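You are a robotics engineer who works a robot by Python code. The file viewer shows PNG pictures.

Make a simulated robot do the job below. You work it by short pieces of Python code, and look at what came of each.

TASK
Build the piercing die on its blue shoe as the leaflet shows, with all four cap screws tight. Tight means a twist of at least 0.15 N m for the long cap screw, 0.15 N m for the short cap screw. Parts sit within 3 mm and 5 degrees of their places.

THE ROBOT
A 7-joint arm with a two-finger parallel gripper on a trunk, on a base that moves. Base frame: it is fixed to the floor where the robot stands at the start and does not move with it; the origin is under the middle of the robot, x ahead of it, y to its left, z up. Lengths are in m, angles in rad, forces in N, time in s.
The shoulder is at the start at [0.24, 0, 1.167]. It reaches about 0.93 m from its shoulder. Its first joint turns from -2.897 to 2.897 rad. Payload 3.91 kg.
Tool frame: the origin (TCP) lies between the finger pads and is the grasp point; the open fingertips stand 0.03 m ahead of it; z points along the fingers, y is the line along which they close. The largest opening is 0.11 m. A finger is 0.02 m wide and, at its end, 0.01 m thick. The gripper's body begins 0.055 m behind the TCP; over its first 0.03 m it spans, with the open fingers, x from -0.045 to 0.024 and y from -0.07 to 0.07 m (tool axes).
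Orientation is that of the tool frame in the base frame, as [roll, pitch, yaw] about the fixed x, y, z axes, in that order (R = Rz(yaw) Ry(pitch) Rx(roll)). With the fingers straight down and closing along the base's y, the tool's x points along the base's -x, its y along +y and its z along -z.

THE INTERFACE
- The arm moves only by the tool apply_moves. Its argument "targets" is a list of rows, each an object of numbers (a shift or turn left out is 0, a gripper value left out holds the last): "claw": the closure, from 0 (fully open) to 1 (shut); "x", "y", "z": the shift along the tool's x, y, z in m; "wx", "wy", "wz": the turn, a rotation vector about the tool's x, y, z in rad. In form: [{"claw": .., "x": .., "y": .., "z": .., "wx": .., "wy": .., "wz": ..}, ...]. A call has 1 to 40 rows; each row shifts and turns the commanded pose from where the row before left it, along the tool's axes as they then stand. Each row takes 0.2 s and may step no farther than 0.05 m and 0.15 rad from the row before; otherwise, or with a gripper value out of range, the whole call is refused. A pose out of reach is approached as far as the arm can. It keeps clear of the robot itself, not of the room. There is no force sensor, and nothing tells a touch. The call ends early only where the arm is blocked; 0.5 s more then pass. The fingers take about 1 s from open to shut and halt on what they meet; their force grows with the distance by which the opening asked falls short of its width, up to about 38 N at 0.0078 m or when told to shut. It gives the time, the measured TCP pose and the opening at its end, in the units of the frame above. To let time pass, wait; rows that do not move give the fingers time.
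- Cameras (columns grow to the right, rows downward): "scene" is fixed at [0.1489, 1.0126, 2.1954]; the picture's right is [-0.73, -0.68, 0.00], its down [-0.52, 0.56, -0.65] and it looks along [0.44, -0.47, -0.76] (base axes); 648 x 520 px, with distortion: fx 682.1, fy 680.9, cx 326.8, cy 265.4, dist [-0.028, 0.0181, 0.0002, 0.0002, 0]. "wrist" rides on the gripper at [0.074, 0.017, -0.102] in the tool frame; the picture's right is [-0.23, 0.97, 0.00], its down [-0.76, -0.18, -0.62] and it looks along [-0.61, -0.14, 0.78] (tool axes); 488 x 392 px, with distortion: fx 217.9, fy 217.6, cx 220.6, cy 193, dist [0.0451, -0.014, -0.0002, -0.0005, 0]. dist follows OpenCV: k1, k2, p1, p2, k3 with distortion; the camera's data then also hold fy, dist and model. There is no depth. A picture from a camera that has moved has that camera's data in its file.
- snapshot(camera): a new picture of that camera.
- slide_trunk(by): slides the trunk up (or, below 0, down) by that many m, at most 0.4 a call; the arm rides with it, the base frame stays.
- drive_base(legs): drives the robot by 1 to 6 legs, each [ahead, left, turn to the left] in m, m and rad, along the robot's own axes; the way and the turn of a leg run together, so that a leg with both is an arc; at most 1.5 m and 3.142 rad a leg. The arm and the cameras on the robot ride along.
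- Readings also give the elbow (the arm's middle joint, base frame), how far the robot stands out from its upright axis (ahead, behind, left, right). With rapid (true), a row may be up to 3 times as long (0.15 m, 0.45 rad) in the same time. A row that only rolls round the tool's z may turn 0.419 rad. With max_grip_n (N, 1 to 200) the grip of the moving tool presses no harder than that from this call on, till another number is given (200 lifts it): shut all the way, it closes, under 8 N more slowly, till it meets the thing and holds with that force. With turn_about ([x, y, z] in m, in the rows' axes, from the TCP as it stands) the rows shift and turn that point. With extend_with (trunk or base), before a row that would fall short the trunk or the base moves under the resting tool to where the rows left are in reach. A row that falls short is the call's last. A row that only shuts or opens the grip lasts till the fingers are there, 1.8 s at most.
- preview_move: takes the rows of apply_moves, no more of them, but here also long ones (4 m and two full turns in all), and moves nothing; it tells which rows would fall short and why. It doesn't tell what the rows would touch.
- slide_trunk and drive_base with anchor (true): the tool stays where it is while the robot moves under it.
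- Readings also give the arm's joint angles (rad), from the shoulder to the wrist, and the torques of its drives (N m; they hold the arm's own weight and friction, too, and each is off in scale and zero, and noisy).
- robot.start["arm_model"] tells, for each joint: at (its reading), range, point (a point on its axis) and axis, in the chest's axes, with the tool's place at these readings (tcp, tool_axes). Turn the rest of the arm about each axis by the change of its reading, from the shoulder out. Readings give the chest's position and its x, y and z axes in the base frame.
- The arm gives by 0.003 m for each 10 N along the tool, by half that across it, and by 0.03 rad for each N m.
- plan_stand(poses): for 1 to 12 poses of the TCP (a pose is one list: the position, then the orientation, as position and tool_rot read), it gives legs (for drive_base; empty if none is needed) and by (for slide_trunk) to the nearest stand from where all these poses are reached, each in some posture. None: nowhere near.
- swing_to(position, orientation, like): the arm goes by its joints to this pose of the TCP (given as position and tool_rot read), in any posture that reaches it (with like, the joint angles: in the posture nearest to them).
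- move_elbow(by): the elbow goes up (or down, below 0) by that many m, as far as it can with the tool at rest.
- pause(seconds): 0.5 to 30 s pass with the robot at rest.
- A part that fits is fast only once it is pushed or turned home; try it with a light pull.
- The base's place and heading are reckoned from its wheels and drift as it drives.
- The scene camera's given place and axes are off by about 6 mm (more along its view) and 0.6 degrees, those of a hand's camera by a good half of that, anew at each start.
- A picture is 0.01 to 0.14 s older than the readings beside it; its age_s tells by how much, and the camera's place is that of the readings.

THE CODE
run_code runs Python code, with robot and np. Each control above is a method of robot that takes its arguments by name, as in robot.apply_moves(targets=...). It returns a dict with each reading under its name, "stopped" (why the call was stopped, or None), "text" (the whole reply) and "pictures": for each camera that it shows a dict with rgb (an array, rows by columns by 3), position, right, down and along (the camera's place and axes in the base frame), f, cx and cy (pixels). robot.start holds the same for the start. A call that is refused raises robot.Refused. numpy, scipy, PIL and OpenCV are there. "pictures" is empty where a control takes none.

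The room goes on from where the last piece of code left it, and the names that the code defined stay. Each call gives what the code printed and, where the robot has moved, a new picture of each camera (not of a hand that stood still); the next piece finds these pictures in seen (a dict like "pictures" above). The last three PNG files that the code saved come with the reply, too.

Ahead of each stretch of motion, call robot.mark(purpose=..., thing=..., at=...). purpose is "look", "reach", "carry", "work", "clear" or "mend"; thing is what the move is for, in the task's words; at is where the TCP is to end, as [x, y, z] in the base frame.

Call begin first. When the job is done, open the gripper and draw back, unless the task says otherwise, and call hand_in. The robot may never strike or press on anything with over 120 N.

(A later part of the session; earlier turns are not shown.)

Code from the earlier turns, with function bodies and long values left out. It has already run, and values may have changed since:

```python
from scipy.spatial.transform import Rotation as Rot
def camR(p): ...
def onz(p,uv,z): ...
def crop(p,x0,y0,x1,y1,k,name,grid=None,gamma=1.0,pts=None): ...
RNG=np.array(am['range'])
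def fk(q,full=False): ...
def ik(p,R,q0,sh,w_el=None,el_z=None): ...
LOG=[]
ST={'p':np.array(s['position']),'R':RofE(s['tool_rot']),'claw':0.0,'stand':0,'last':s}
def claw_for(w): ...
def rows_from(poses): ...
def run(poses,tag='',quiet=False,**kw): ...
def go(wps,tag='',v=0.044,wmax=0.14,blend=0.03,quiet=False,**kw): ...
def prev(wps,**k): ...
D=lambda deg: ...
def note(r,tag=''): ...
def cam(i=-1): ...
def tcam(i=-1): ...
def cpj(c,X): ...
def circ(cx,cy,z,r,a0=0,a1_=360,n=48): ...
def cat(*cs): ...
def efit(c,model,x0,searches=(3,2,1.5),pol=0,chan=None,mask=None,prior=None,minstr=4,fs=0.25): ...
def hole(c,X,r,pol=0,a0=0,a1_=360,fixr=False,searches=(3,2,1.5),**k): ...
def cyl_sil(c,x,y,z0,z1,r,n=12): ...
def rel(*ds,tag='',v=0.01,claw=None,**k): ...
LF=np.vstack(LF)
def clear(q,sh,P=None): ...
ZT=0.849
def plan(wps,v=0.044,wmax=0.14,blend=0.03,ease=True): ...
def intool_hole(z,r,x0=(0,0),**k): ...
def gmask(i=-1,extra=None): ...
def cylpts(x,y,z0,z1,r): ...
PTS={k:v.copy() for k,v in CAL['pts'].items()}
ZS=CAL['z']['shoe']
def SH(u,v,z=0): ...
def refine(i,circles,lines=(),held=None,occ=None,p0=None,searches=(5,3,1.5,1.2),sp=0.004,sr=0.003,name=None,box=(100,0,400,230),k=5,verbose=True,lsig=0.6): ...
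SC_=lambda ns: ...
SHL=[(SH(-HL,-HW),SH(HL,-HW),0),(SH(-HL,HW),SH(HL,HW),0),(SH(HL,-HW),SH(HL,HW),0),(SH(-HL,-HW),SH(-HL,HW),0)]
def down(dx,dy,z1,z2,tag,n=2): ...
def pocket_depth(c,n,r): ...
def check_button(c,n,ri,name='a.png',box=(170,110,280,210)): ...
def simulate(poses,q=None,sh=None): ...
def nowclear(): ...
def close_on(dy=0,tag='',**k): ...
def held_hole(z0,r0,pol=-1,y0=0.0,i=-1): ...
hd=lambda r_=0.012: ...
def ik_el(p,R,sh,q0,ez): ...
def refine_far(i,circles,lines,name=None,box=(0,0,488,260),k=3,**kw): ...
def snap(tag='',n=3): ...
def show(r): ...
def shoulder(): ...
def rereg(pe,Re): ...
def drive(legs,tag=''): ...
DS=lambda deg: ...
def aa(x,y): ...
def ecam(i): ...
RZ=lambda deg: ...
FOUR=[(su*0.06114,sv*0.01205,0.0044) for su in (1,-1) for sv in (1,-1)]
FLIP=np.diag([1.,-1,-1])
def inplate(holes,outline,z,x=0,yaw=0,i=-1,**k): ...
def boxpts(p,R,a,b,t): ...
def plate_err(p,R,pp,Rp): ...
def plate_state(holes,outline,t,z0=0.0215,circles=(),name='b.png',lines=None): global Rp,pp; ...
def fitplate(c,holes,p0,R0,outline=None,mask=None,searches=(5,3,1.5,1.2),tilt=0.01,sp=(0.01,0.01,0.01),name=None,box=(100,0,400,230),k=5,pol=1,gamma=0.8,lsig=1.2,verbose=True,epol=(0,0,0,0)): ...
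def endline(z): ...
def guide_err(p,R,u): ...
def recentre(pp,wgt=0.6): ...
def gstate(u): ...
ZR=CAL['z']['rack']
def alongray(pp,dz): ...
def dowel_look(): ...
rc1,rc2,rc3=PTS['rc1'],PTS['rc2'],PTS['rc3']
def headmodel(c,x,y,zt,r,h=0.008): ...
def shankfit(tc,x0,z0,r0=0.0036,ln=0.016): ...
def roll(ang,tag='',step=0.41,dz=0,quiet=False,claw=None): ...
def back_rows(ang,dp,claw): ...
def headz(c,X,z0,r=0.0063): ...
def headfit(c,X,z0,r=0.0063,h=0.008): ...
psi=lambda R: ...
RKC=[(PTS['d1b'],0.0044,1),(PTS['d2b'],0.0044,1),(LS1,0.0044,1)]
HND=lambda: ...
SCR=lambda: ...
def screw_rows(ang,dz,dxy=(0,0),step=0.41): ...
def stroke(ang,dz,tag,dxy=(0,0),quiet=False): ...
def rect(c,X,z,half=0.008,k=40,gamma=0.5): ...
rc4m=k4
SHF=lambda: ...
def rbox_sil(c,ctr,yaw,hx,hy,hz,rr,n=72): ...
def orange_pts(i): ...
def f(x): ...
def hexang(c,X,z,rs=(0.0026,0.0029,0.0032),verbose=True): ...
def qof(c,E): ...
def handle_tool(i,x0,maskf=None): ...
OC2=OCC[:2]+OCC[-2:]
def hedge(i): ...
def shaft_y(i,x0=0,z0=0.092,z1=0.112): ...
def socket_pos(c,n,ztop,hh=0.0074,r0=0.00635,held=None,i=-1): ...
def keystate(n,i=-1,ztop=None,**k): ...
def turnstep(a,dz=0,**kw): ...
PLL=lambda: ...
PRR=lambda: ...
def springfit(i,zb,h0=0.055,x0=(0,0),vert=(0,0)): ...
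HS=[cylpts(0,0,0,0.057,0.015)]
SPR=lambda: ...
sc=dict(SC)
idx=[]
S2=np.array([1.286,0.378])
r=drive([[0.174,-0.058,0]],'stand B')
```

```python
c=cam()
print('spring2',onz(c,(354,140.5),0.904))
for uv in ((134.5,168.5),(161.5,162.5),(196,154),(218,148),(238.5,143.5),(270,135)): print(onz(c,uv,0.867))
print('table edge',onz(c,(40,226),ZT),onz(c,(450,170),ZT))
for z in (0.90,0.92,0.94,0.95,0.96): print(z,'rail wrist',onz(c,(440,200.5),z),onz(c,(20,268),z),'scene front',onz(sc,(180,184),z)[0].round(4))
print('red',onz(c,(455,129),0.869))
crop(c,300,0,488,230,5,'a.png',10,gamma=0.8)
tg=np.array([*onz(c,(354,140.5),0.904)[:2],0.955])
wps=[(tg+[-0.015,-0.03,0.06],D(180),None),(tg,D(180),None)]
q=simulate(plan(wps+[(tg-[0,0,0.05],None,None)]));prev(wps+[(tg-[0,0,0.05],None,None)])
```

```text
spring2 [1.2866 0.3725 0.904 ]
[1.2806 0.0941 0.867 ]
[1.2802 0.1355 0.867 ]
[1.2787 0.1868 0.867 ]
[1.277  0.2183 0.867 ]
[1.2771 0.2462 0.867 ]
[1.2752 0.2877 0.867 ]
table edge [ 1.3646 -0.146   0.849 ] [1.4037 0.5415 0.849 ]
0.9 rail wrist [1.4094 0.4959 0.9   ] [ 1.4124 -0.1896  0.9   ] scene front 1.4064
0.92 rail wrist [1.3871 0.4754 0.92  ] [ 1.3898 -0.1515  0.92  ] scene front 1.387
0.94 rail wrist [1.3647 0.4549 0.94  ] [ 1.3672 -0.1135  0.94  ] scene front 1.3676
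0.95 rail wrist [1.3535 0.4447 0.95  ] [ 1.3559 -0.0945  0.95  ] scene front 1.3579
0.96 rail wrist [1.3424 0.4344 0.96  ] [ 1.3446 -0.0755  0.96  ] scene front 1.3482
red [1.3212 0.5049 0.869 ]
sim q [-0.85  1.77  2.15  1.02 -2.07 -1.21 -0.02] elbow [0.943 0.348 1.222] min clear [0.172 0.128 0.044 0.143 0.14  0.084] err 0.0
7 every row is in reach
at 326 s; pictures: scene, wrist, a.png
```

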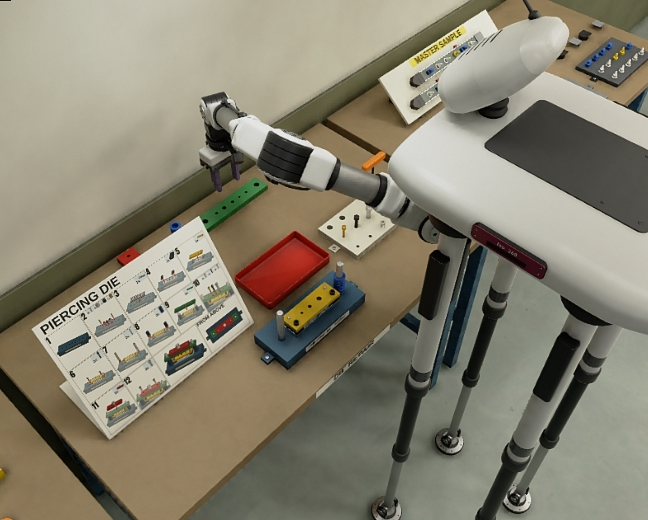

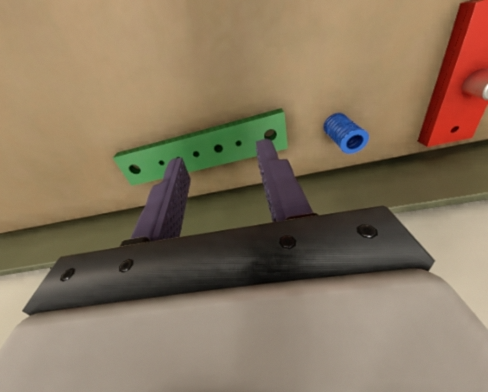

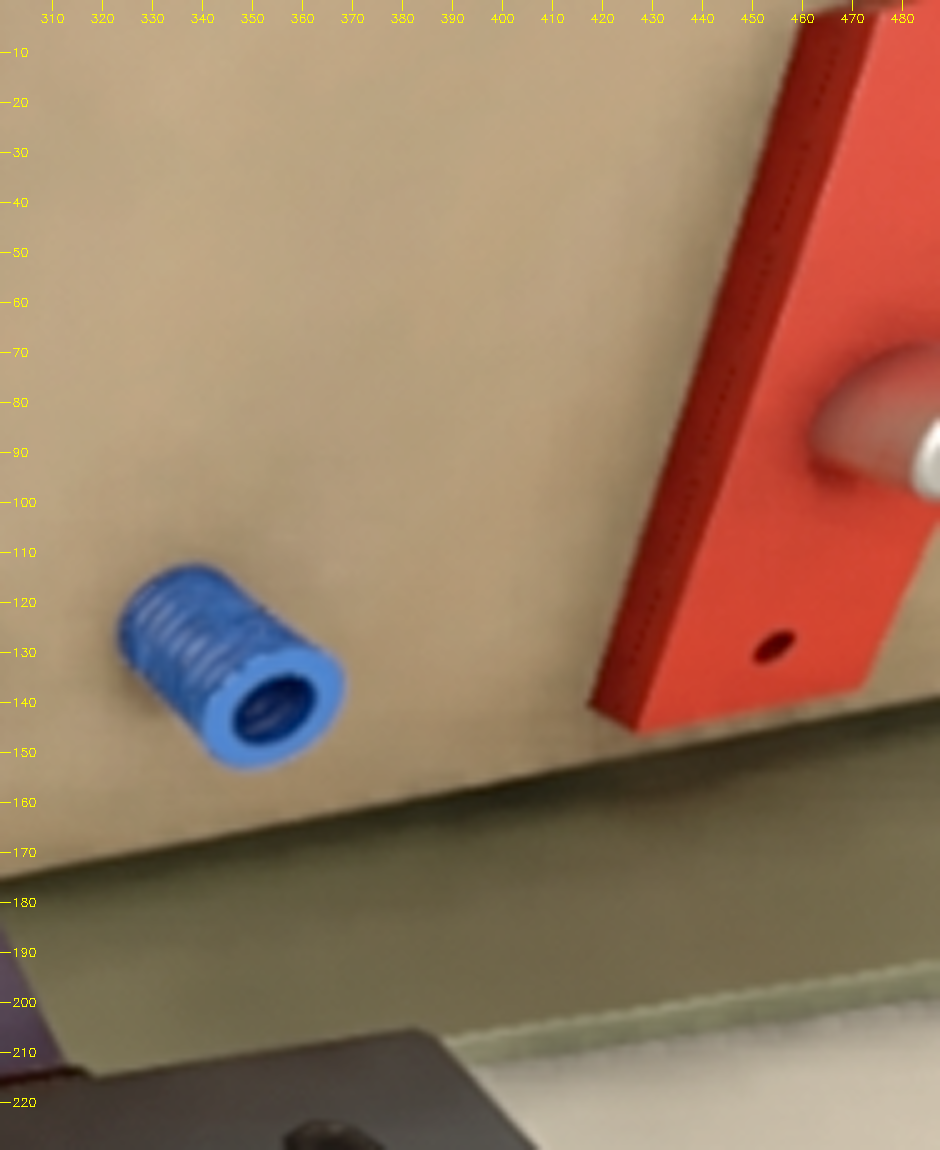

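```python
r=go(wps,'spring2 hover');nowclear()
L=LOG[-1];v=L['R'].T@[0,0,-1]
xx,inf=springfit(-1,L['p'][2]-ZT,vert=v[:2])
crop(tcam(),170,70,280,190,8,'b.png',10,gamma=0.7,pts=inf['uv'])
q=simulate([(ST['p']-[0,0,z],ST['R'],None) for z in (0.02,0.035,0.052)])
```

```text
t 327.5 pos [1.2854 0.3743 0.9575] err [-1.2  1.8  2.5] rot [-1.6  2.   3.1] w 0.0497 stop None view 182
   q [-0.913, 1.765, 1.948, 1.035, -1.939, -1.36, -0.054] tq [-0.93, 14.9, -4.42, -3.29, 0.14, -0.1, 0.19] elbow z 1.2244
clear now [0.181 0.137 0.06  0.147 0.16  0.092]
spring [-0.0045  0.0003  0.0543  0.0145  0.0086] rms 0.14 79 80
sim q [-0.89  1.69  1.99  1.02 -1.9  -1.29 -0.06] elbow [0.936 0.359 1.198] min clear [0.161 0.118 0.029 0.143 0.164 0.101] err 0.0
at 327 s; pictures: scene, wrist, b.png
```

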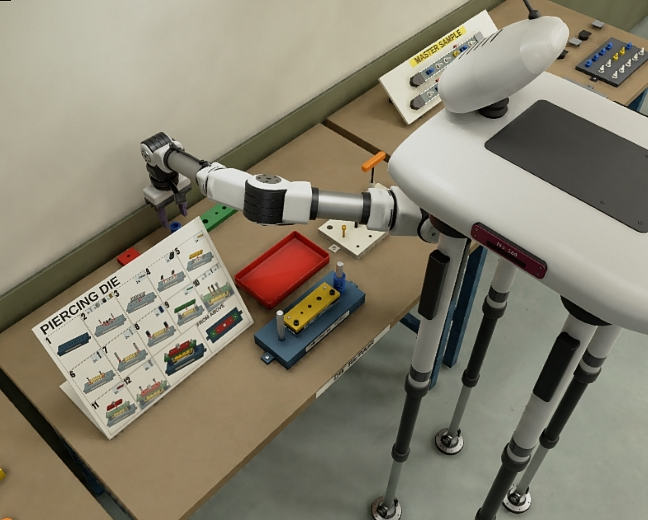

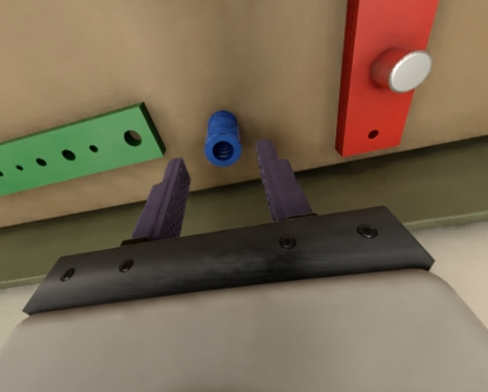

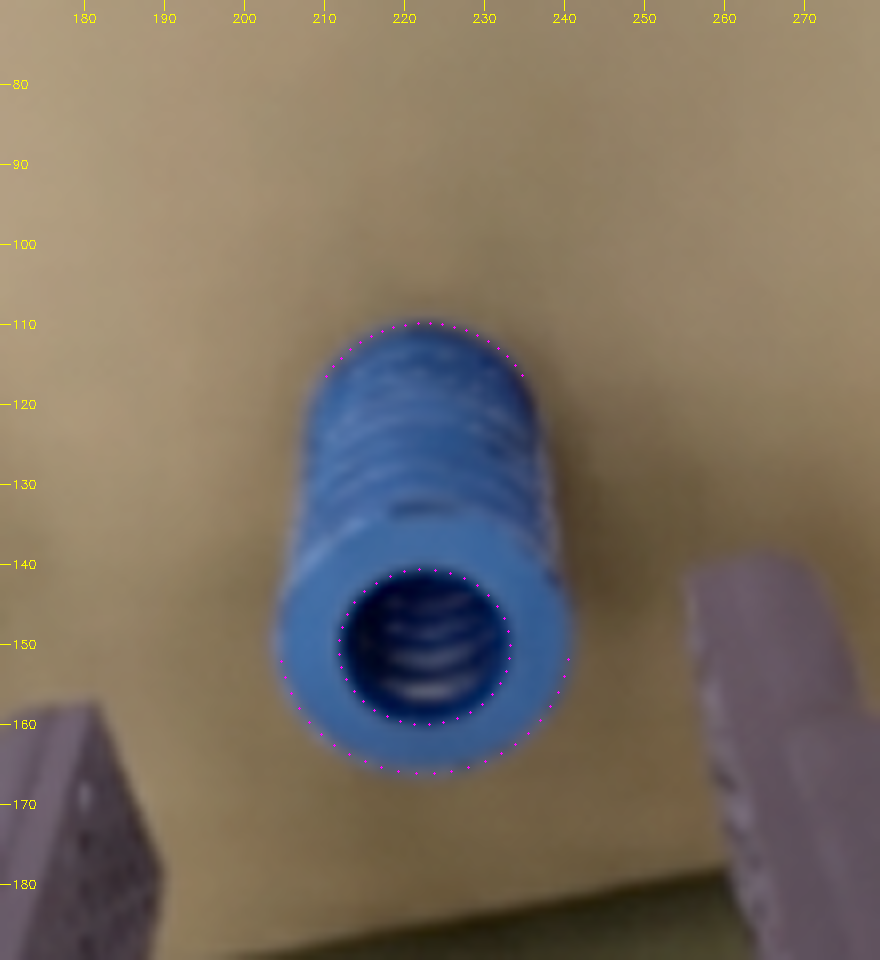

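```python
r=robot.move_elbow(by=0.08);note(r,'elbow');show(r);nowclear()
L=LOG[-1];v=L['R'].T@[0,0,-1]
xx,inf=springfit(-1,L['p'][2]-ZT,vert=v[:2],x0=xx[:2])
d=L['R']@np.array([xx[0],xx[1]+0.0002,0])*1e3;zt=L['p'][2]-ZT-xx[2];print(d,zt)
r=down(d[0],d[1],22,(zt-0.003)*1e3,'spring2 grasp',n=2);nowclear()
L=LOG[-1];v=L['R'].T@[0,0,-1];x1,inf=springfit(-1,L['p'][2]-ZT,h0=xx[2],vert=v[:2])
assert inf['n']>60 and np.hypot(*x1[:2])<0.004
r=close_on(x1[1]+0.0002,'spring2 closed')
assert 0.024<r['gripper_width']<0.031
L=LOG[-1];v=L['R'].T@[0,0,-1];zb=L['p'][2]-ZT;x1,inf=springfit(-1,zb,h0=0.055,vert=v[:2]);print(zb,v)
robot.mark(purpose="carry",thing="blue spring",at=[0.8394,0.4253,0.94])
pp=ST['p'].copy();tg=np.array([0.8394,0.4203,0.9816+zb+0.012])
wps=[(pp+[-0.004,-0.006,0.06],None,None),(np.array([1.21,0.27,1.04]),None,None),(np.array([1.0,0.27,1.07]),D(140),None),(tg+[0.03,-0.04,0.02],DS(95),None),(tg,DS(90),None)]
q=simulate(plan(wps));prev(wps)
```

```text
t 328.8 pos [1.2859 0.3738 0.9578] err [-0.7  1.3  2.8] rot [-1.6  1.   3.1] w 0.0497 stop None view 183
   q [-0.716, 2.0, 2.546, 1.035, -2.541, -1.122, 0.141] tq [-1.05, 14.64, -2.45, -7.29, 0.23, -0.25, 0.24] elbow z 1.2924
clear now [0.233 0.184 0.105 0.148 0.16  0.092]
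spring [-0.0044  0.0001  0.0543  0.0145  0.0087] rms 0.15 79 80
[ 4.4012  0.3439 -0.0049] 0.0544907222053479
t 329.9 pos [1.2901 0.3724 0.9059] err [-0.9 -0.5  2.4] rot [-1.6  2.   3.1] w 0.0497 stop None view 184
   q [-0.766, 1.861, 2.396, 1.004, -2.334, -1.117, 0.065] tq [-0.48, 15.41, -2.82, -6.2, 0.04, -0.05, 0.17] elbow z 1.2518
clear now [0.191 0.146 0.064 0.142 0.165 0.114]
spring [-0.001   0.0018  0.0554  0.0142  0.0087] rms 0.16 76 80
t 331.6 pos [1.2866 0.374  0.9053] err [-4.4 -0.8  1.8] rot [-1.6  1.   3.1] w 0.0282 stop None view 185
   q [-0.771, 1.861, 2.395, 1.009, -2.33, -1.115, 0.066] tq [-0.59, 15.32, -2.67, -5.97, 0.17, -0.12, 0.17] elbow z 1.2451
spring [-0.001   0.0001  0.0554  0.0139  0.0086] rms 0.16 67 80
0.05630000000000002 [-0.001   0.0016  1.    ]
sim q [-2.3   1.85  1.44  2.27 -1.87 -1.49  1.59] elbow [0.481 0.379 1.273] min clear [0.199 0.154 0.077 0.147 0.076 0.076] err 0.0
18 would fall short: row 16, 17, 18 (row 16: the arm would meet the robot's body; short by 0.009 m and 0.052 rad; another posture of the arm reaches the last pose; with extend_with the robot looks for a place from which the rows are in reach)
at 332 s; pictures: scene, wrist
```

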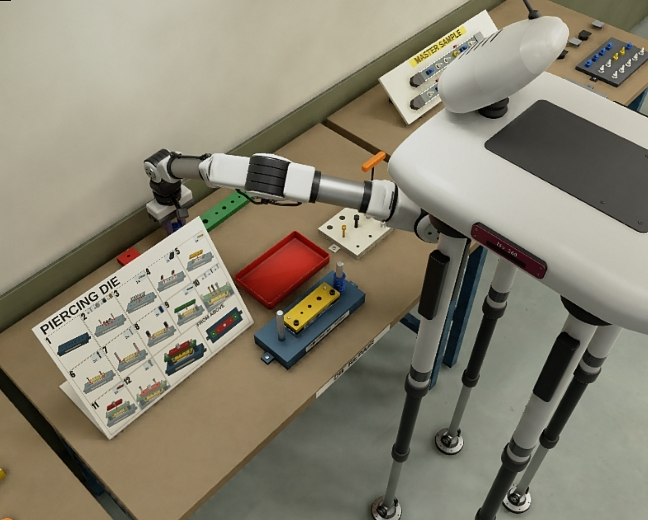

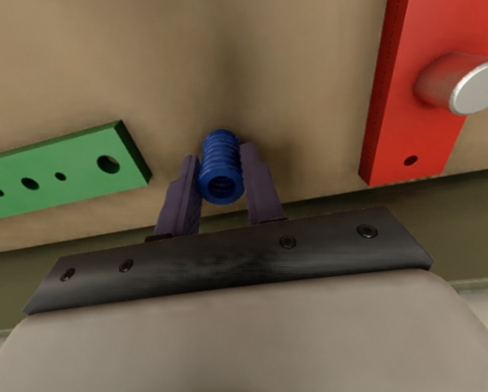

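```python
Z,dW=ST['W']
def rawpose(p,R): return list(Z.T@(np.array(p)-dW))+list(Rot.from_matrix(Z.T@R).as_euler('xyz'))
P=[rawpose([0.8394,0.42,1.05],DS(90)),rawpose([0.8394,0.42,0.94],DS(90)),rawpose([1.278,0.19,0.883],D(92)),rawpose([0.84,0.322,0.975],DS(270))]
print(robot.plan_stand(poses=P)['text'])
# where does the body limit start?  probe targets as seen from stands farther back
for back in (0.04,0.06,0.08,0.10):
    t2=tg+[back,0,0]
    w2=[(pp+[-0.004,-0.006,0.06],None,None),(np.array([1.21,0.27,1.04]),None,None),(np.array([1.0,0.24,1.07]),D(140),None),(t2+[0.0,-0.1,0.02],DS(95),None),(t2,DS(90),None),(t2-[0,0,0.11],DS(90),None)]
    print(back);q=simulate(plan(w2));prev(w2)
    t3=np.array([0.84+back,0.322,1.04])
    w3=[(pp+[-0.004,-0.006,0.06],None,None),(np.array([1.21,0.27,1.04]),None,None),(np.array([1.0,0.24,1.07]),D(220),None),(t3,DS(270),None),(t3-[0,0,0.07],DS(270),None)]
    q=simulate(plan(w3));prev(w3)
```

```text
legs: []
by: -0.1
0.04
sim q [-2.13  1.71  1.71  2.24 -1.59 -1.38  1.47] elbow [0.524 0.419 1.214] min clear [0.199 0.154 0.078 0.139 0.064 0.076] err 0.0
21 would fall short: row 18, 19, 20, 21 (row 18: the arm would meet the robot's body; short by 0.038 m and 0.035 rad; the last pose is in reach with the trunk moved by -0.05 m; with extend_with the robot looks for a place from which the rows are in reach)
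sim q [-2.05  2.11  1.75  2.49 -1.79 -1.04 -1.9 ] elbow [0.571 0.39  1.35 ] min clear [0.199 0.154 0.077 0.147 0.091 0.076] err 0.0
19 would fall short: row 19 (row 19: the arm would meet the robot's body; short by 0.008 m and 0.0 rad; another posture of the arm reaches the last pose; with extend_with the robot looks for a place from which the rows are in reach)
0.06
sim q [-2.07  1.72  1.72  2.21 -1.61 -1.36  1.44] elbow [0.545 0.428 1.219] min clear [0.199 0.154 0.078 0.122 0.047 0.076] err 0.0
21 would fall short: row 21 (row 21: the arm would meet the robot's body; short by 0.008 m and 0.0 rad; the last pose is in reach with the trunk moved by -0.05 m; with extend_with the robot looks for a place from which the rows are in reach)
sim q [-1.98  2.11  1.77  2.45 -1.8  -1.05 -1.93] elbow [0.592 0.399 1.349] min clear [0.199 0.154 0.077 0.147 0.083 0.076] err 0.0
19 every row is in reach
0.08
sim q [-2.01  1.73  1.73  2.17 -1.62 -1.35  1.42] elbow [0.566 0.436 1.223] min clear [0.199 0.154 0.078 0.104 0.029 0.061] err 0.0
21 every row is in reach
sim q [-1.91  2.11  1.78  2.41 -1.82 -1.05 -1.95] elbow [0.613 0.405 1.347] min clear [0.199 0.154 0.077 0.146 0.072 0.076] err 0.0
19 every row is in reach
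0.1
sim q [-1.94  1.74  1.74  2.13 -1.63 -1.34  1.4 ] elbow [0.588 0.442 1.226] min clear [0.199 0.154 0.078 0.087 0.013 0.044] err 0.0
21 every row is in reach
sim q [-1.84  2.1   1.79  2.36 -1.83 -1.05 -1.97] elbow [0.633 0.41  1.345] min clear [0.199 0.154 0.077 0.131 0.063 0.076] err 0.0
19 every row is in reach
at 332 s; pictures: scene, wrist
```

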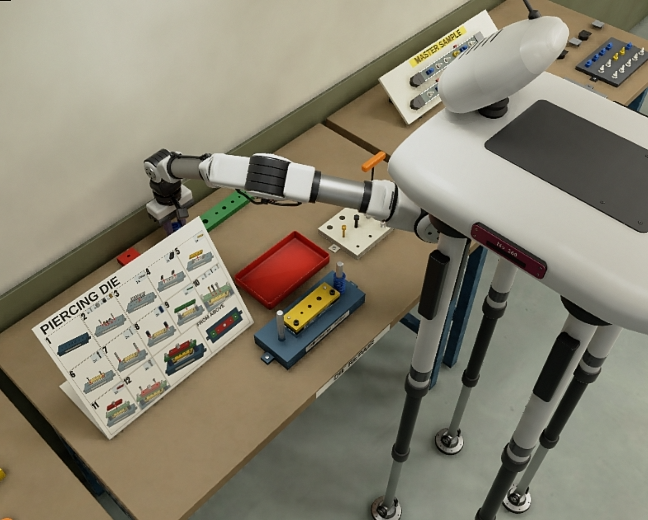

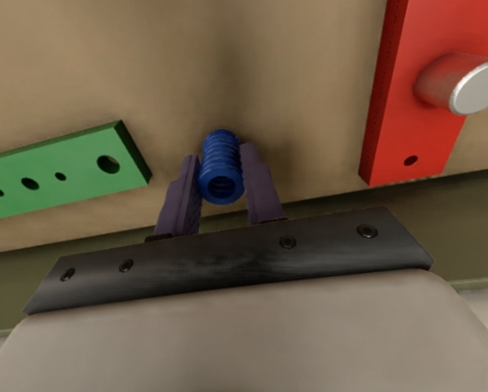

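```python
r=go([(pp+[-0.004,-0.006,0.06],None,None),(np.array([1.23,0.28,1.03]),None,None),(np.array([1.14,0.26,1.06]),D(165),None)],'spring2 lifted');nowclear()
r=drive([[-0.095,0,0]],'stand C')
tg=np.array([0.8394,0.4215,0.9816+zb+0.014])
wps=[(np.array([0.92,0.29,1.07]),D(120),None),(tg+[0.005,-0.025,0.012],DS(92),None),(tg,DS(90),None)]
q=simulate(plan(wps));prev(wps+[(tg-[0,0,0.115],None,None)])
```

```text
t 333.7 pos [1.1359 0.2619 1.0639] err [-4.1  1.9  3.9] rot [-0.6  0.2  2.9] w 0.0282 stop None view 186
   q [-1.306, 1.871, 1.538, 1.852, -1.869, -1.52, -0.291] tq [0.2, 9.76, -5.49, -3.52, -0.02, -0.28, 0.3] elbow z 1.2775
clear now [0.305 0.256 0.163 0.169 0.089 0.102]
t 335.1 pos [1.0414 0.2601 1.0643] err [-3.7 -1.3  4.3] rot [-3.   2.9  3.5] w 0.0282 stop None view 187
   q [-1.304, 1.869, 1.538, 1.85, -1.871, -1.52, -0.29] tq [-0.66, 10.16, -5.59, -3.16, 0.27, -0.12, 0.2] elbow z 1.2779
   base [0.353, 0.0994, -0.021] dyaw -0.0016 shoulder [0.5895 0.1001 1.1697]
sim q [-1.97  1.65  1.37  2.11 -1.74 -1.7   1.4 ] elbow [0.482 0.444 1.206] min clear [0.39  0.341 0.189 0.169 0.099 0.124] err 0.0
14 every row is in reach
at 335 s; pictures: scene, wrist
```

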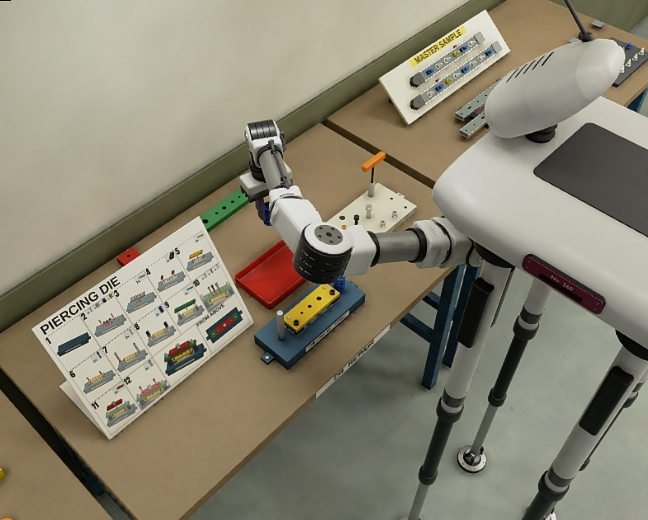

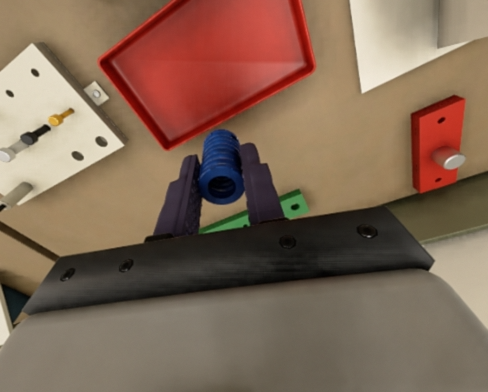

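```python
PH=[(np.array([1.0131,0.0275,ZR]),0.0087,1),(np.array([1.0126,0.0778,ZR]),0.0087,1)]
p,R,c=refine_far(-1,RKC[:2]+PH,[(rc1,rc1+(rc2-rc1)*0.4,0),(rc1,rc3,0),(rc3,rc3+(rc4m-rc3)*0.4,0)],held=HS,occ=[HND,SHF],name='a.png',box=(0,20,200,220),k=5,p0=LOG[-1]['p']+[0,0.004,0])
print(p,LOG[-1]['p'],ST['p'])
rereg(p,R);ST['p'][2]-=0.002
tg=np.array([0.8394,0.4258,0.9816+zb+0.008])
wps=[(np.array([0.92,0.29,1.07]),D(120),None),(tg+[0.005,-0.025,0.015],DS(92),None),(tg,DS(90),None)]
r=go(wps,'spring2 hover pL')
p,R,c=refine_far(-1,[],SHL,held=HS,occ=OC2+[PLL,PRR,SPR],name='b.png',box=(100,0,400,230),k=4);print(p)
x2,inf=springfit(-1,zb,h0=0.055,vert=v[:2])
sb=np.array([(x1[0]+x2[0])/2,x2[1],zb]);bt=p+R@sb;print('bottom',bt)
xb,inf=efit(c,lambda y:cat(*cyl_sil(c,y[0],y[1],0.895,0.955,y[2],20)[0],circ(y[0],y[1],ZS,0.0086,30,120,16)),[*PTS['pL'][:2],0.008],searches=(2.5,1.5));print('pillar',xb,inf['rms'],inf['n'])
```

```text
refine: est-cmd [-7.19  3.59  5.49] rot-cmd [-1.4 -0.3 10.9] sd [0.8  0.5  0.65 2.43 2.35 1.67] inl 295 / 296 dr [-0.23 -0.24 -0.46 -0.43]
[1.0379 0.265  1.0655] [1.0414 0.2601 1.0643] [1.045  0.2614 1.06  ]
rereg yaw 0.0141 0.0109
t 338.4 pos [0.8384 0.4269 1.0475] err [-1.   1.1  1.6] rot [-2.   3.6 -1.2] w 0.0282 stop None view 188
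   q [-1.963, 1.644, 1.381, 2.093, -1.735, -1.7, 1.415] tq [-0.11, 9.21, -5.57, -1.47, 0.23, -0.1, 0.2] elbow z 1.2048
refine: est-cmd [2.21 0.86 2.95] rot-cmd [-1.5  3.4 -2.2] sd [1.06 0.92 1.09 5.7  5.9  2.8 ] inl 108 / 111 dr []
[0.8416 0.4267 1.0488]
spring [-0.0011  0.0001  0.055   0.0141  0.0086] rms 0.15 64 80
bottom [0.8415 0.4255 0.9926]
pillar [0.8395 0.4251 0.0081] 0.16123266058980726 46
at 338 s; pictures: scene, wrist, a.png, b.png
```

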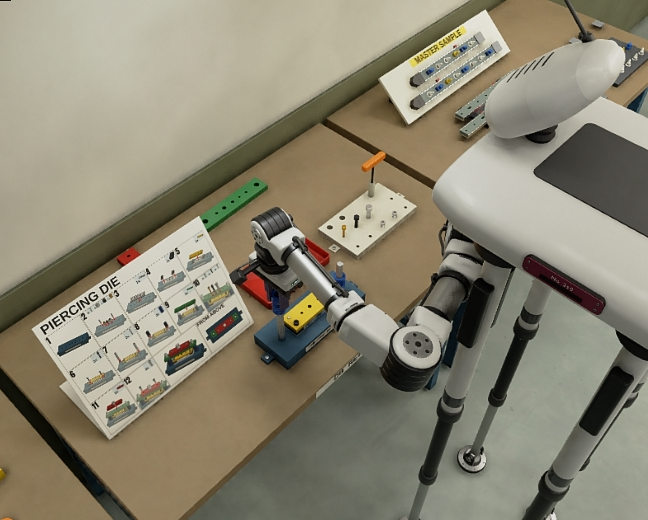

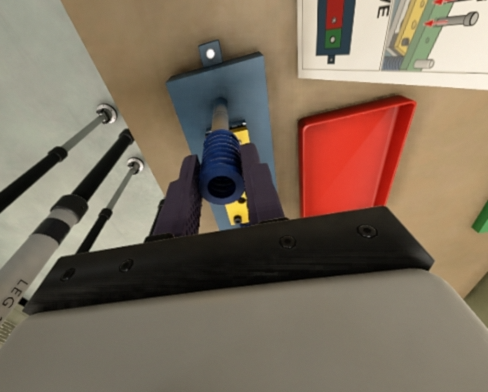

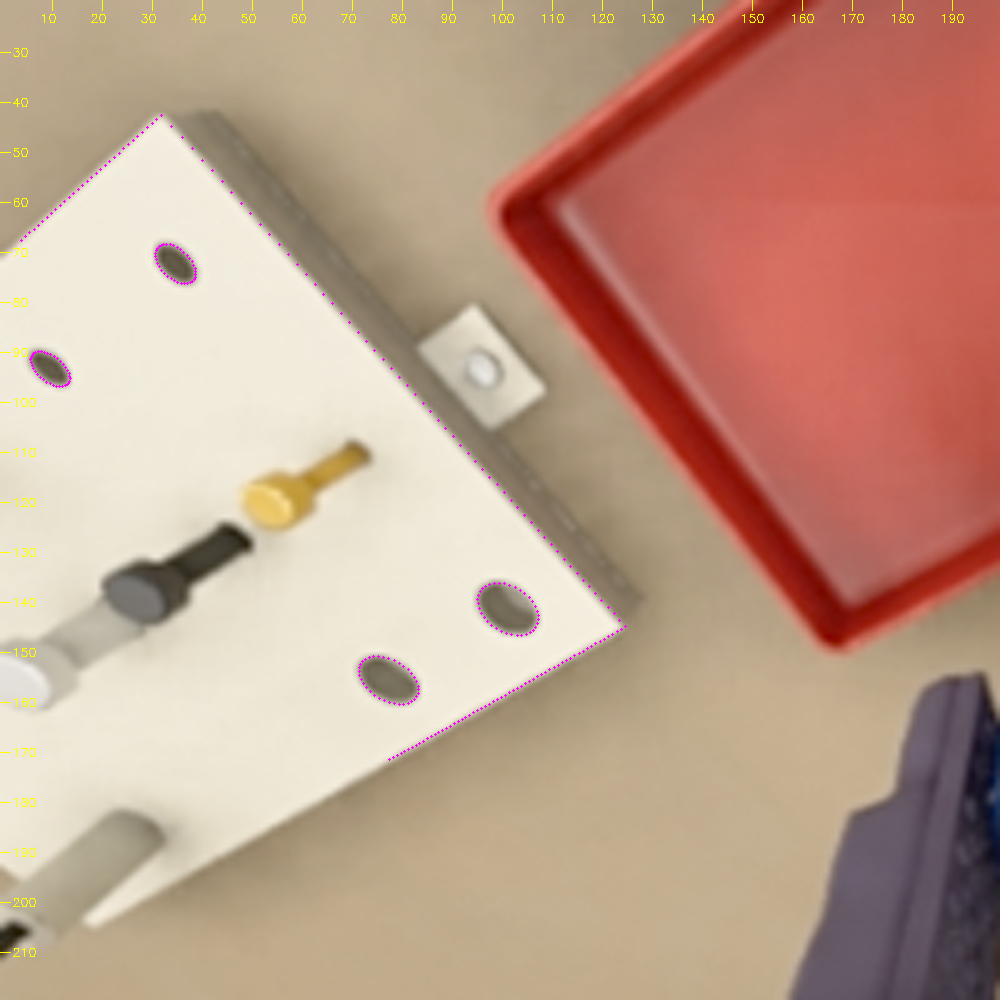

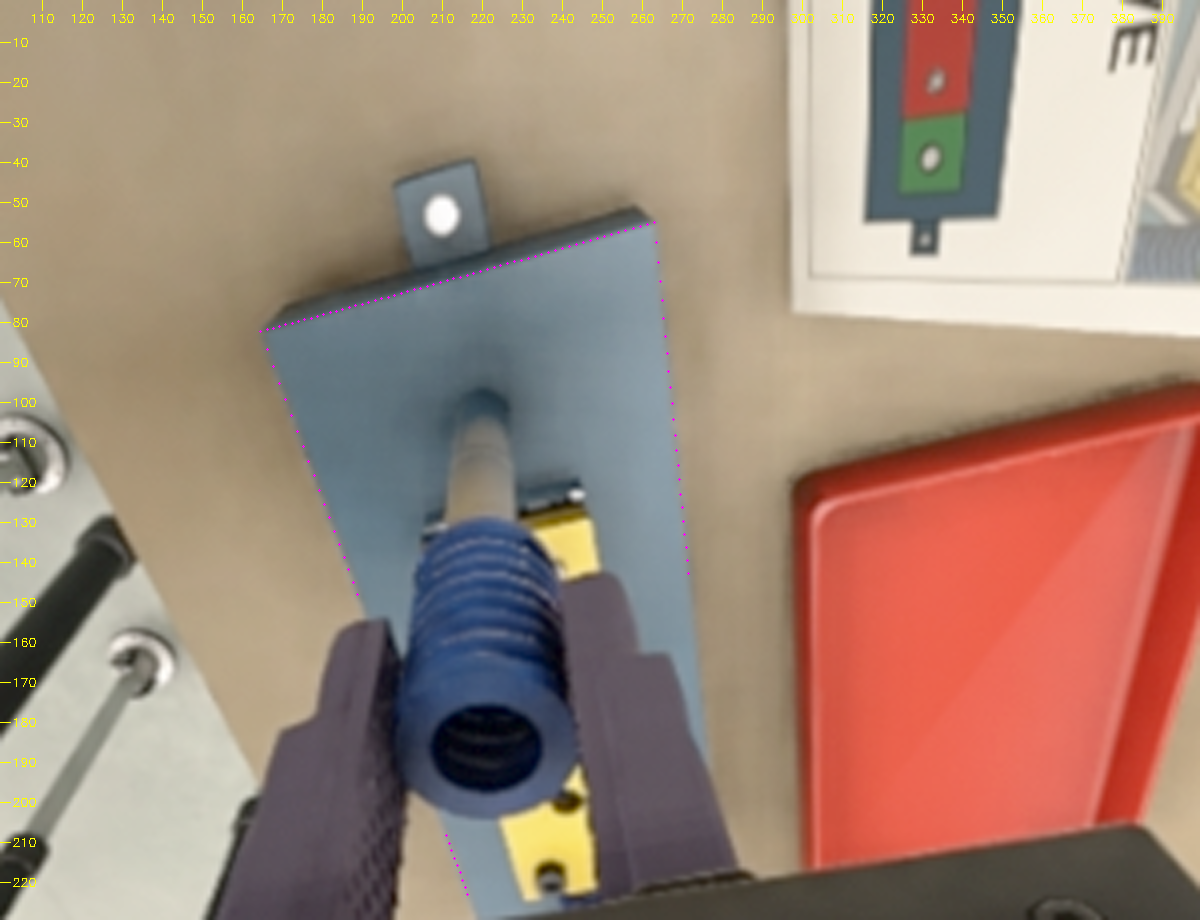

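```python
PLT=np.array([0.8392,0.4250])
r=down(-2.1,-0.5,5,8.5,'spring2 near',n=1)
p,R,c=refine(-1,[],SHL,held=HS,occ=OC2+[PLL,PRR,SPR]);bt=p+R@sb;d=(PLT-bt[:2])*1e3;print(bt,d)
assert np.linalg.norm(d)<2
r=down(d[0]*0.8,d[1]*0.8,1,12,'spring2 on',n=2)
p,R,c=refine(-1,[],SHL,held=HS,occ=OC2+[PLL,PRR,SPR]);bt=p+R@sb;print(bt)
if (p-ST['p'])[2]<0.005:
    d=np.clip((PTS['pL'][:2]-bt[:2])*1e3,-0.8,0.8);H=(bt[2]-ZS)*1e3;p0=ST['p'].copy()
    ps=[(p0+np.array([d[0],d[1],-H*t])*1e-3,ST['R'],None) for t in (0.2,0.5,0.8,0.95,1.012)]
    tx=robot.preview_move(targets=rows_from(ps))['text'];print(tx)
    if 'every row' in tx:
        r=run(ps,'spring2 down')
        p,R,c=refine(-1,[],SHL,held=HS,occ=OC2+[PLL,PRR,SPR]);bt=p+R@sb;print(bt,'above shoe',(bt[2]-ZS)*1e3)
crop(c,160,100,290,260,6,'b.png',10,gamma=0.8)
```

```text
t 339.1 pos [0.8383 0.4261 1.0401] err [1.  0.8 2.7] rot [-2.   3.6 -1.2] w 0.0282 stop None view 189
   q [-1.969, 1.63, 1.396, 2.105, -1.716, -1.691, 1.412] tq [-0.76, 8.74, -5.53, -1.64, 0.13, -0.11, 0.25] elbow z 1.1953
refine: est-cmd [3.86 0.05 2.8 ] rot-cmd [-1.9  3.3 -1.4] sd [0.55 0.48 0.98 2.93 2.99 2.11] inl 109 / 112 dr []
[0.841  0.4242 0.9839] [-1.8348  0.8055]
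Traceback (most recent call last):
  File "code164", line 4, in <module>
    assert np.linalg.norm(d)<2
           ^^^^^^^^^^^^^^^^^^^
AssertionError
at 339 s; pictures: scene, wrist
```

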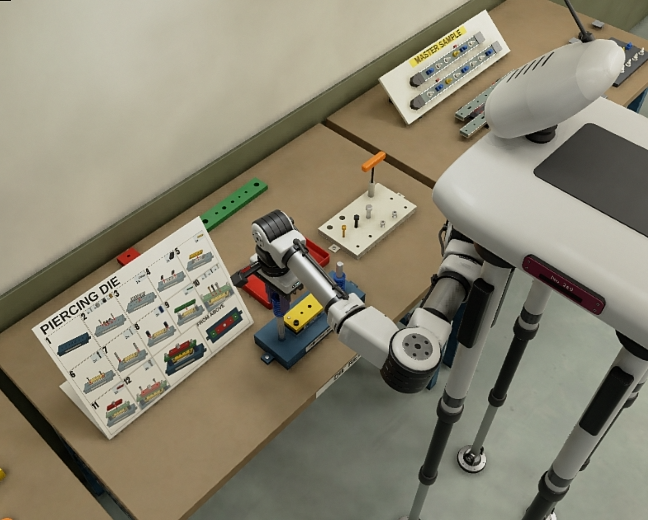

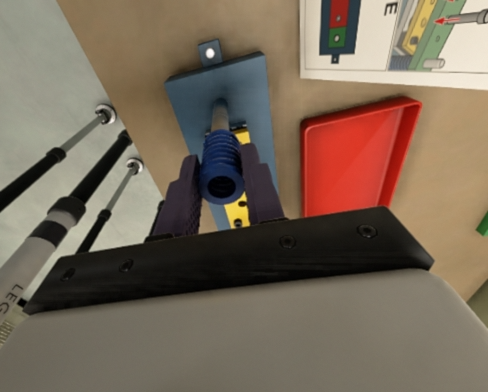

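```python
r=rel((-1.7,0.7,-0.5),tag='spring2 adj')
p,R,c=refine(-1,[],SHL,held=HS,occ=OC2+[PLL,PRR,SPR]);bt=p+R@sb;d=(PLT-bt[:2])*1e3;print(bt,d)
assert np.linalg.norm(d)<1.5
r=down(d[0]*0.6,d[1]*0.6,1,11,'spring2 on',n=2)
p,R,c=refine(-1,[],SHL,held=HS,occ=OC2+[PLL,PRR,SPR]);bt=p+R@sb;print(bt)
if (p-ST['p'])[2]<0.005:
    d=np.clip((PTS['pL'][:2]-bt[:2])*1e3,-0.8,0.8);H=(bt[2]-ZS)*1e3;p0=ST['p'].copy()
    ps=[(p0+np.array([d[0],d[1],-H*t])*1e-3,ST['R'],None) for t in (0.2,0.5,0.8,0.95,1.012)]
    tx=robot.preview_move(targets=rows_from(ps))['text'];print(tx)
    if 'every row' in tx:
        r=run(ps,'spring2 down')
        p,R,c=refine(-1,[],SHL,held=HS,occ=OC2+[PLL,PRR,SPR]);bt=p+R@sb;print(bt,'above shoe',(bt[2]-ZS)*1e3)
crop(c,160,100,290,260,6,'b.png',10,gamma=0.8)
```

```text
t 339.6 pos [0.8359 0.426  1.0401] err [0.3 0.  3.2] rot [-2.   3.6 -1.2] w 0.0282 stop None view 190
   q [-1.972, 1.63, 1.396, 2.108, -1.714, -1.693, 1.414] tq [-0.82, 9.03, -5.64, -1.69, 0.17, -0.17, 0.26] elbow z 1.196
refine: est-cmd [ 4.24 -0.4   1.98] rot-cmd [-2.   3.3 -2. ] sd [0.54 0.48 0.98 2.94 3.   2.18] inl 107 / 111 dr []
[0.8397 0.4244 0.9826] [-0.521   0.5552]
t 340.6 pos [0.8353 0.4263 1.0293] err [-0.  -0.   3.4] rot [-2.   3.6 -1.2] w 0.0282 stop None view 191
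   q [-1.976, 1.613, 1.417, 2.114, -1.689, -1.682, 1.415] tq [-0.2, 8.76, -5.4, -1.22, 0.22, -0.13, 0.17] elbow z 1.1864
refine: est-cmd [ 3.4  -0.15  2.31] rot-cmd [-1.9  3.3 -2.1] sd [0.51 0.44 0.91 2.93 3.   2.17] inl 108 / 111 dr []
[0.8386 0.425  0.9719]
every row is in reach
t 342.1 pos [0.837  0.4268 0.9405] err [1.  0.2 4. ] rot [-1.   0.6 -0.2] w 0.0282 stop None view 192
   q [-1.984, 1.504, 1.6, 2.128, -1.501, -1.581, 1.421] tq [0.39, 8.73, -4.41, -0.31, 0.03, -0.28, 0.18] elbow z 1.1433
refine: est-cmd [ 2.44 -0.51  3.37] rot-cmd [-0.8  0.3 -1.6] sd [0.28 0.23 0.55 2.99 2.97 2.26] inl 88 / 94 dr []
[0.8386 0.425  0.8836] above shoe 0.005339885171262715
at 342 s; pictures: scene, wrist, b.png
```

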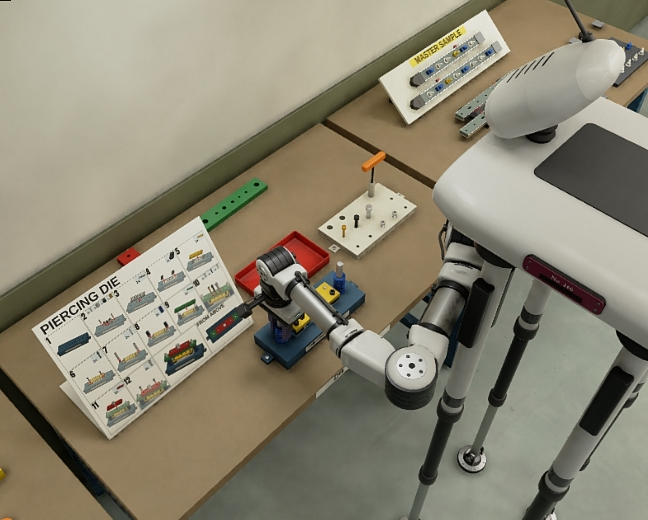

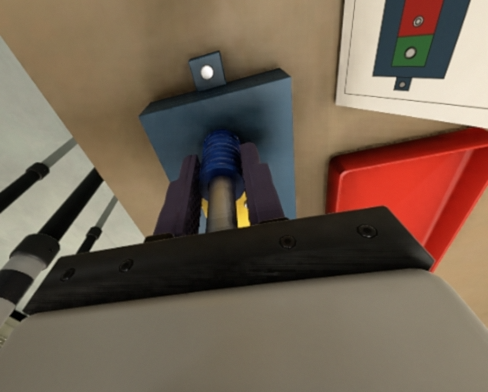

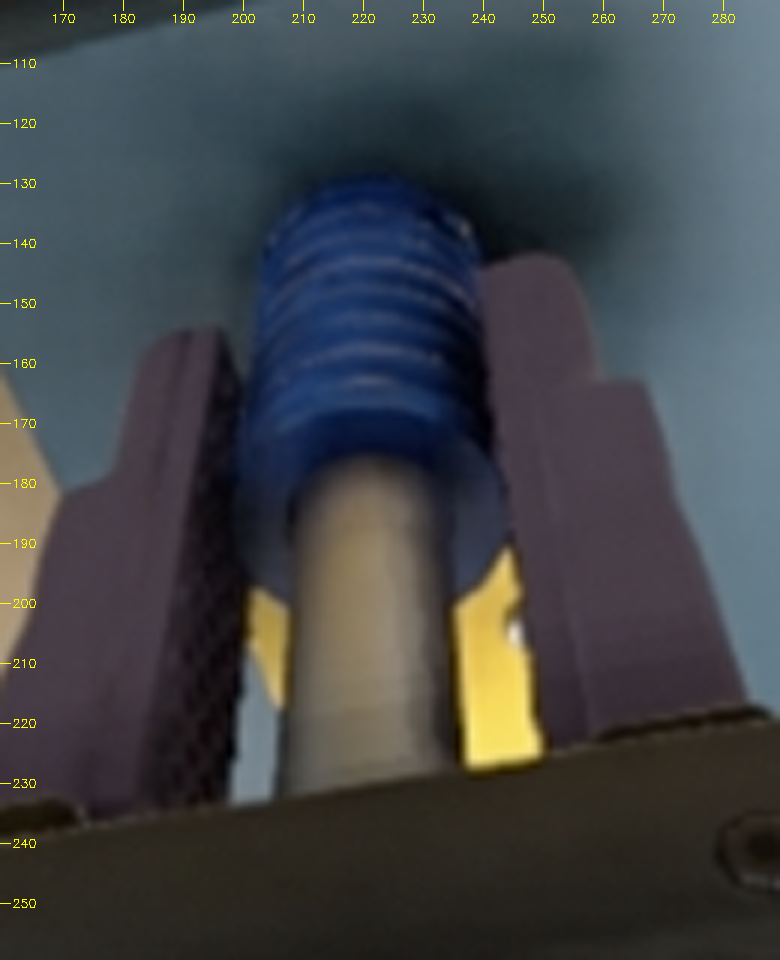

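```python
robot.mark(purpose="clear",thing="blue spring",at=[0.8394,0.4253,1.035])
p0=ST['p'].copy()
r=run([(p0,ST['R'],claw_for(0.05)),(p0+[0,0,0.02],ST['R'],claw_for(0.072)),(p0+[0,0,0.06],ST['R'],None),(p0+[0,0,0.092],ST['R'],None)],'spring2 left')
SPL=lambda:cylpts(*PTS['pL'][:2],ZS,ZS+0.056,0.015)
OC3=OC2+[PLL,PRR,SPR,SPL]
p,R,c=refine(-1,[],SHL,held=None,occ=OC3);print(p)
xx,inf=efit(c,lambda y:circ(y[0],y[1],0.9816,y[2]),[*PTS['pL'][:2],0.0064],searches=(4,2,1.5),pol=-1);print('top',xx,PTS['pL'],inf['rms'],inf['n'])
PLT=xx[:2].copy()
GC=np.array([1.2778,0.1957]);gyaw=np.degrees(np.arctan2(0.2933-0.0981,1.2745-1.2813));print(gyaw)
tg=np.array([GC[0]-0.003,GC[1],0.935])
wps=[(np.array([0.87,0.39,1.045]),None,None),(np.array([1.02,0.26,1.05]),None,None),(tg+[-0.03,0.005,0.06],D(92),None),(tg,D(92),None)]
q=simulate(plan(wps+[(tg-[0,0,0.052],None,None)]));prev(wps+[(tg-[0,0,0.052],None,None)])
print(FOUR,FLIP)
```

```text
t 344.6 pos [0.8363 0.425  1.031 ] err [ 0.2 -1.6  2.5] rot [-1.   0.6 -0.2] w 0.0722 stop None view 193
   q [-1.974, 1.627, 1.412, 2.114, -1.702, -1.677, 1.412] tq [-0.5, 8.6, -5.04, -1.34, 0.21, -0.09, 0.19] elbow z 1.1935
refine: est-cmd [ 3.13 -1.72  2.63] rot-cmd [-0.9  0.4 -1.9] sd [0.52 0.43 0.82 2.89 2.99 1.92] inl 137 / 140 dr []
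[0.8392 0.4249 1.0312]
top [0.8392 0.4246 0.0064] [0.8394 0.4253 0.8836] 0.2348446382066328 41
91.9951527197305
sim q [-0.5   1.48  1.66  0.72 -1.58 -1.44  1.31] elbow [0.919 0.241 1.133] min clear [0.182 0.173 0.141 0.161 0.088 0.062] err 0.0
15 every row is in reach
[(0.06114, 0.01205, 0.0044), (0.06114, -0.01205, 0.0044), (-0.06114, 0.01205, 0.0044), (-0.06114, -0.01205, 0.0044)] [[ 1.  0.  0.]
 [ 0. -1.  0.]
 [ 0.  0. -1.]]
at 345 s; pictures: scene, wrist
```

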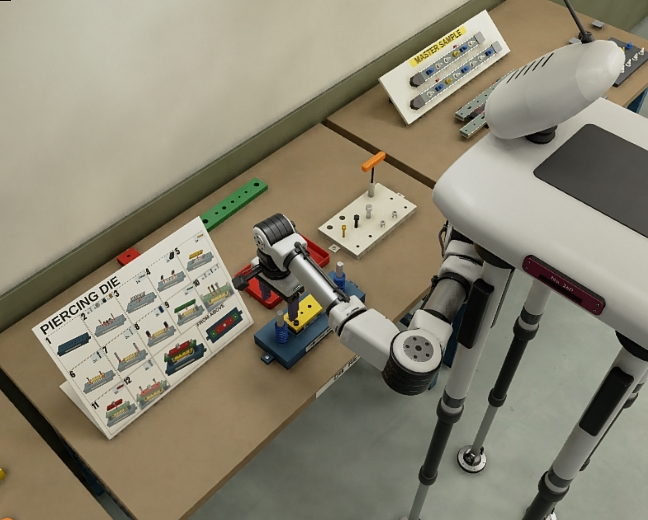

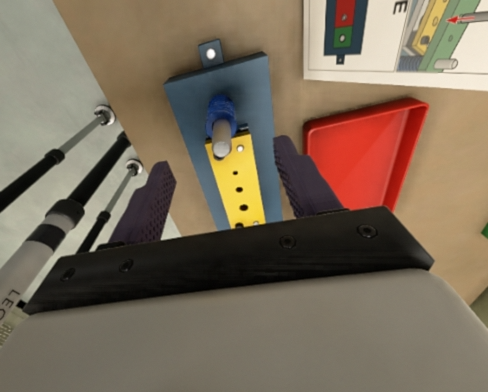

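```python
robot.mark(purpose="reach",thing="green plate",at=[1.278,0.196,0.883])
r=go(wps,'green hover');nowclear()
GREEN=[(0.09827,0,0.0086),(0.0562,0,0.0044),(0.02807,0,0.0066),(-0.004,0,0.005),(-0.03003,0,0.0035),(-0.0562,0,0.0044),(-0.09827,0,0.0086)]
GO=(0.1185,0.025)
c=cam()
pg,Rg=fitplate(c,GREEN,np.array([*GC,0.867]),RZ(92),GO,gmask(-1),searches=(8,5,3,1.5,1.2),tilt=0.004,sp=(0.01,0.01,0.002),name='a.png',box=(100,0,400,240),k=4)
print(np.degrees(np.arctan2(Rg[1,0],Rg[0,0])))
for i in (181,182,184):
    c_=cam(i);pg_,Rg_=fitplate(c_,GREEN,np.array([1.278,0.191,0.867]),RZ(91.6),GO,gmask(i),searches=(8,5,3,1.5,1.2),tilt=0.004,sp=(0.01,0.01,0.002))
    out=[]
    for h in GREEN:
        X=pg_+Rg_@np.array([h[0],0,0]);uv=cpj(c_,X[None])
        if 8<uv[0,0]<480 and gmask(i)(uv)[0]:
            Xh,rh,inf=hole(c_,X,h[2],1,mask=gmask(i));out.append(((Rg_.T@(Xh-pg_))[:2]*1e3).round(2).tolist()+[round(rh*2e3,2),inf['n']])
    print(out)
```

```text
t 347.8 pos [1.2747 0.195  0.9356] err [-0.1 -0.7  0.6] rot [0.9 3.6 1.4] w 0.0722 stop None view 194
   q [-0.515, 1.545, 1.62, 0.756, -1.588, -1.524, 1.293] tq [-1.03, 15.62, -3.66, -0.6, 0.28, -0.07, 0.22] elbow z 1.1603
clear now [0.188 0.176 0.147 0.235 0.228 0.211]
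plate p [1.2771 0.1964 0.8643] drot(mrad) [0.  4.3 5.2] sd [0.03 0.07 0.22 3.9  2.21 0.56] inl 275 / 276 dia [17.2   8.   12.27  9.14  5.92  7.49 15.84] outline [-0.    0.18]
92.29801308877019
plate p [1.2797 0.1896 0.8636] drot(mrad) [ 0.1 -0.5  5.3] sd [0.16 0.07 0.31 3.94 2.55 1.5 ] inl 263 / 264 dia [16.19  7.56 11.81  8.82  7.    7.25 15.8 ] outline [-0.02  0.15]
[[56.12, 0.03, np.float64(7.54), 48], [28.12, -0.05, np.float64(11.8), 48], [-4.0, 0.02, np.float64(8.8), 48], [-98.31, -0.0, np.float64(15.76), 48]]
plate p [1.2802 0.1913 0.8659] drot(mrad) [ 0.1 -1.6  7.5] sd [0.15 0.4  0.4  3.85 2.87 1.18] inl 253 / 253 dia [16.1   7.49 12.04  9.    5.88  8.8  17.2 ] outline [-0.05  0.08]
[[98.31, 0.04, np.float64(16.08), 48], [56.12, -0.01, np.float64(7.48), 48], [28.07, -0.05, np.float64(12.02), 48], [-3.9, -0.02, np.float64(9.0), 48], [-30.06, 0.07, np.float64(5.88), 48]]
plate p [1.2818 0.1906 0.8658] drot(mrad) [-0.4 -0.9  6.1] sd [0.16 0.46 0.31 3.75 3.38 1.86] inl 167 / 167 dia [16.14  7.65 12.16  9.22  7.    8.8  17.2 ] outline [0.03 0.09]
[[98.27, 0.01, np.float64(16.12), 48], [56.21, -0.01, np.float64(7.64), 48], [28.06, 0.0, np.float64(12.15), 48]]
at 348 s; pictures: scene, wrist, a.png
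```

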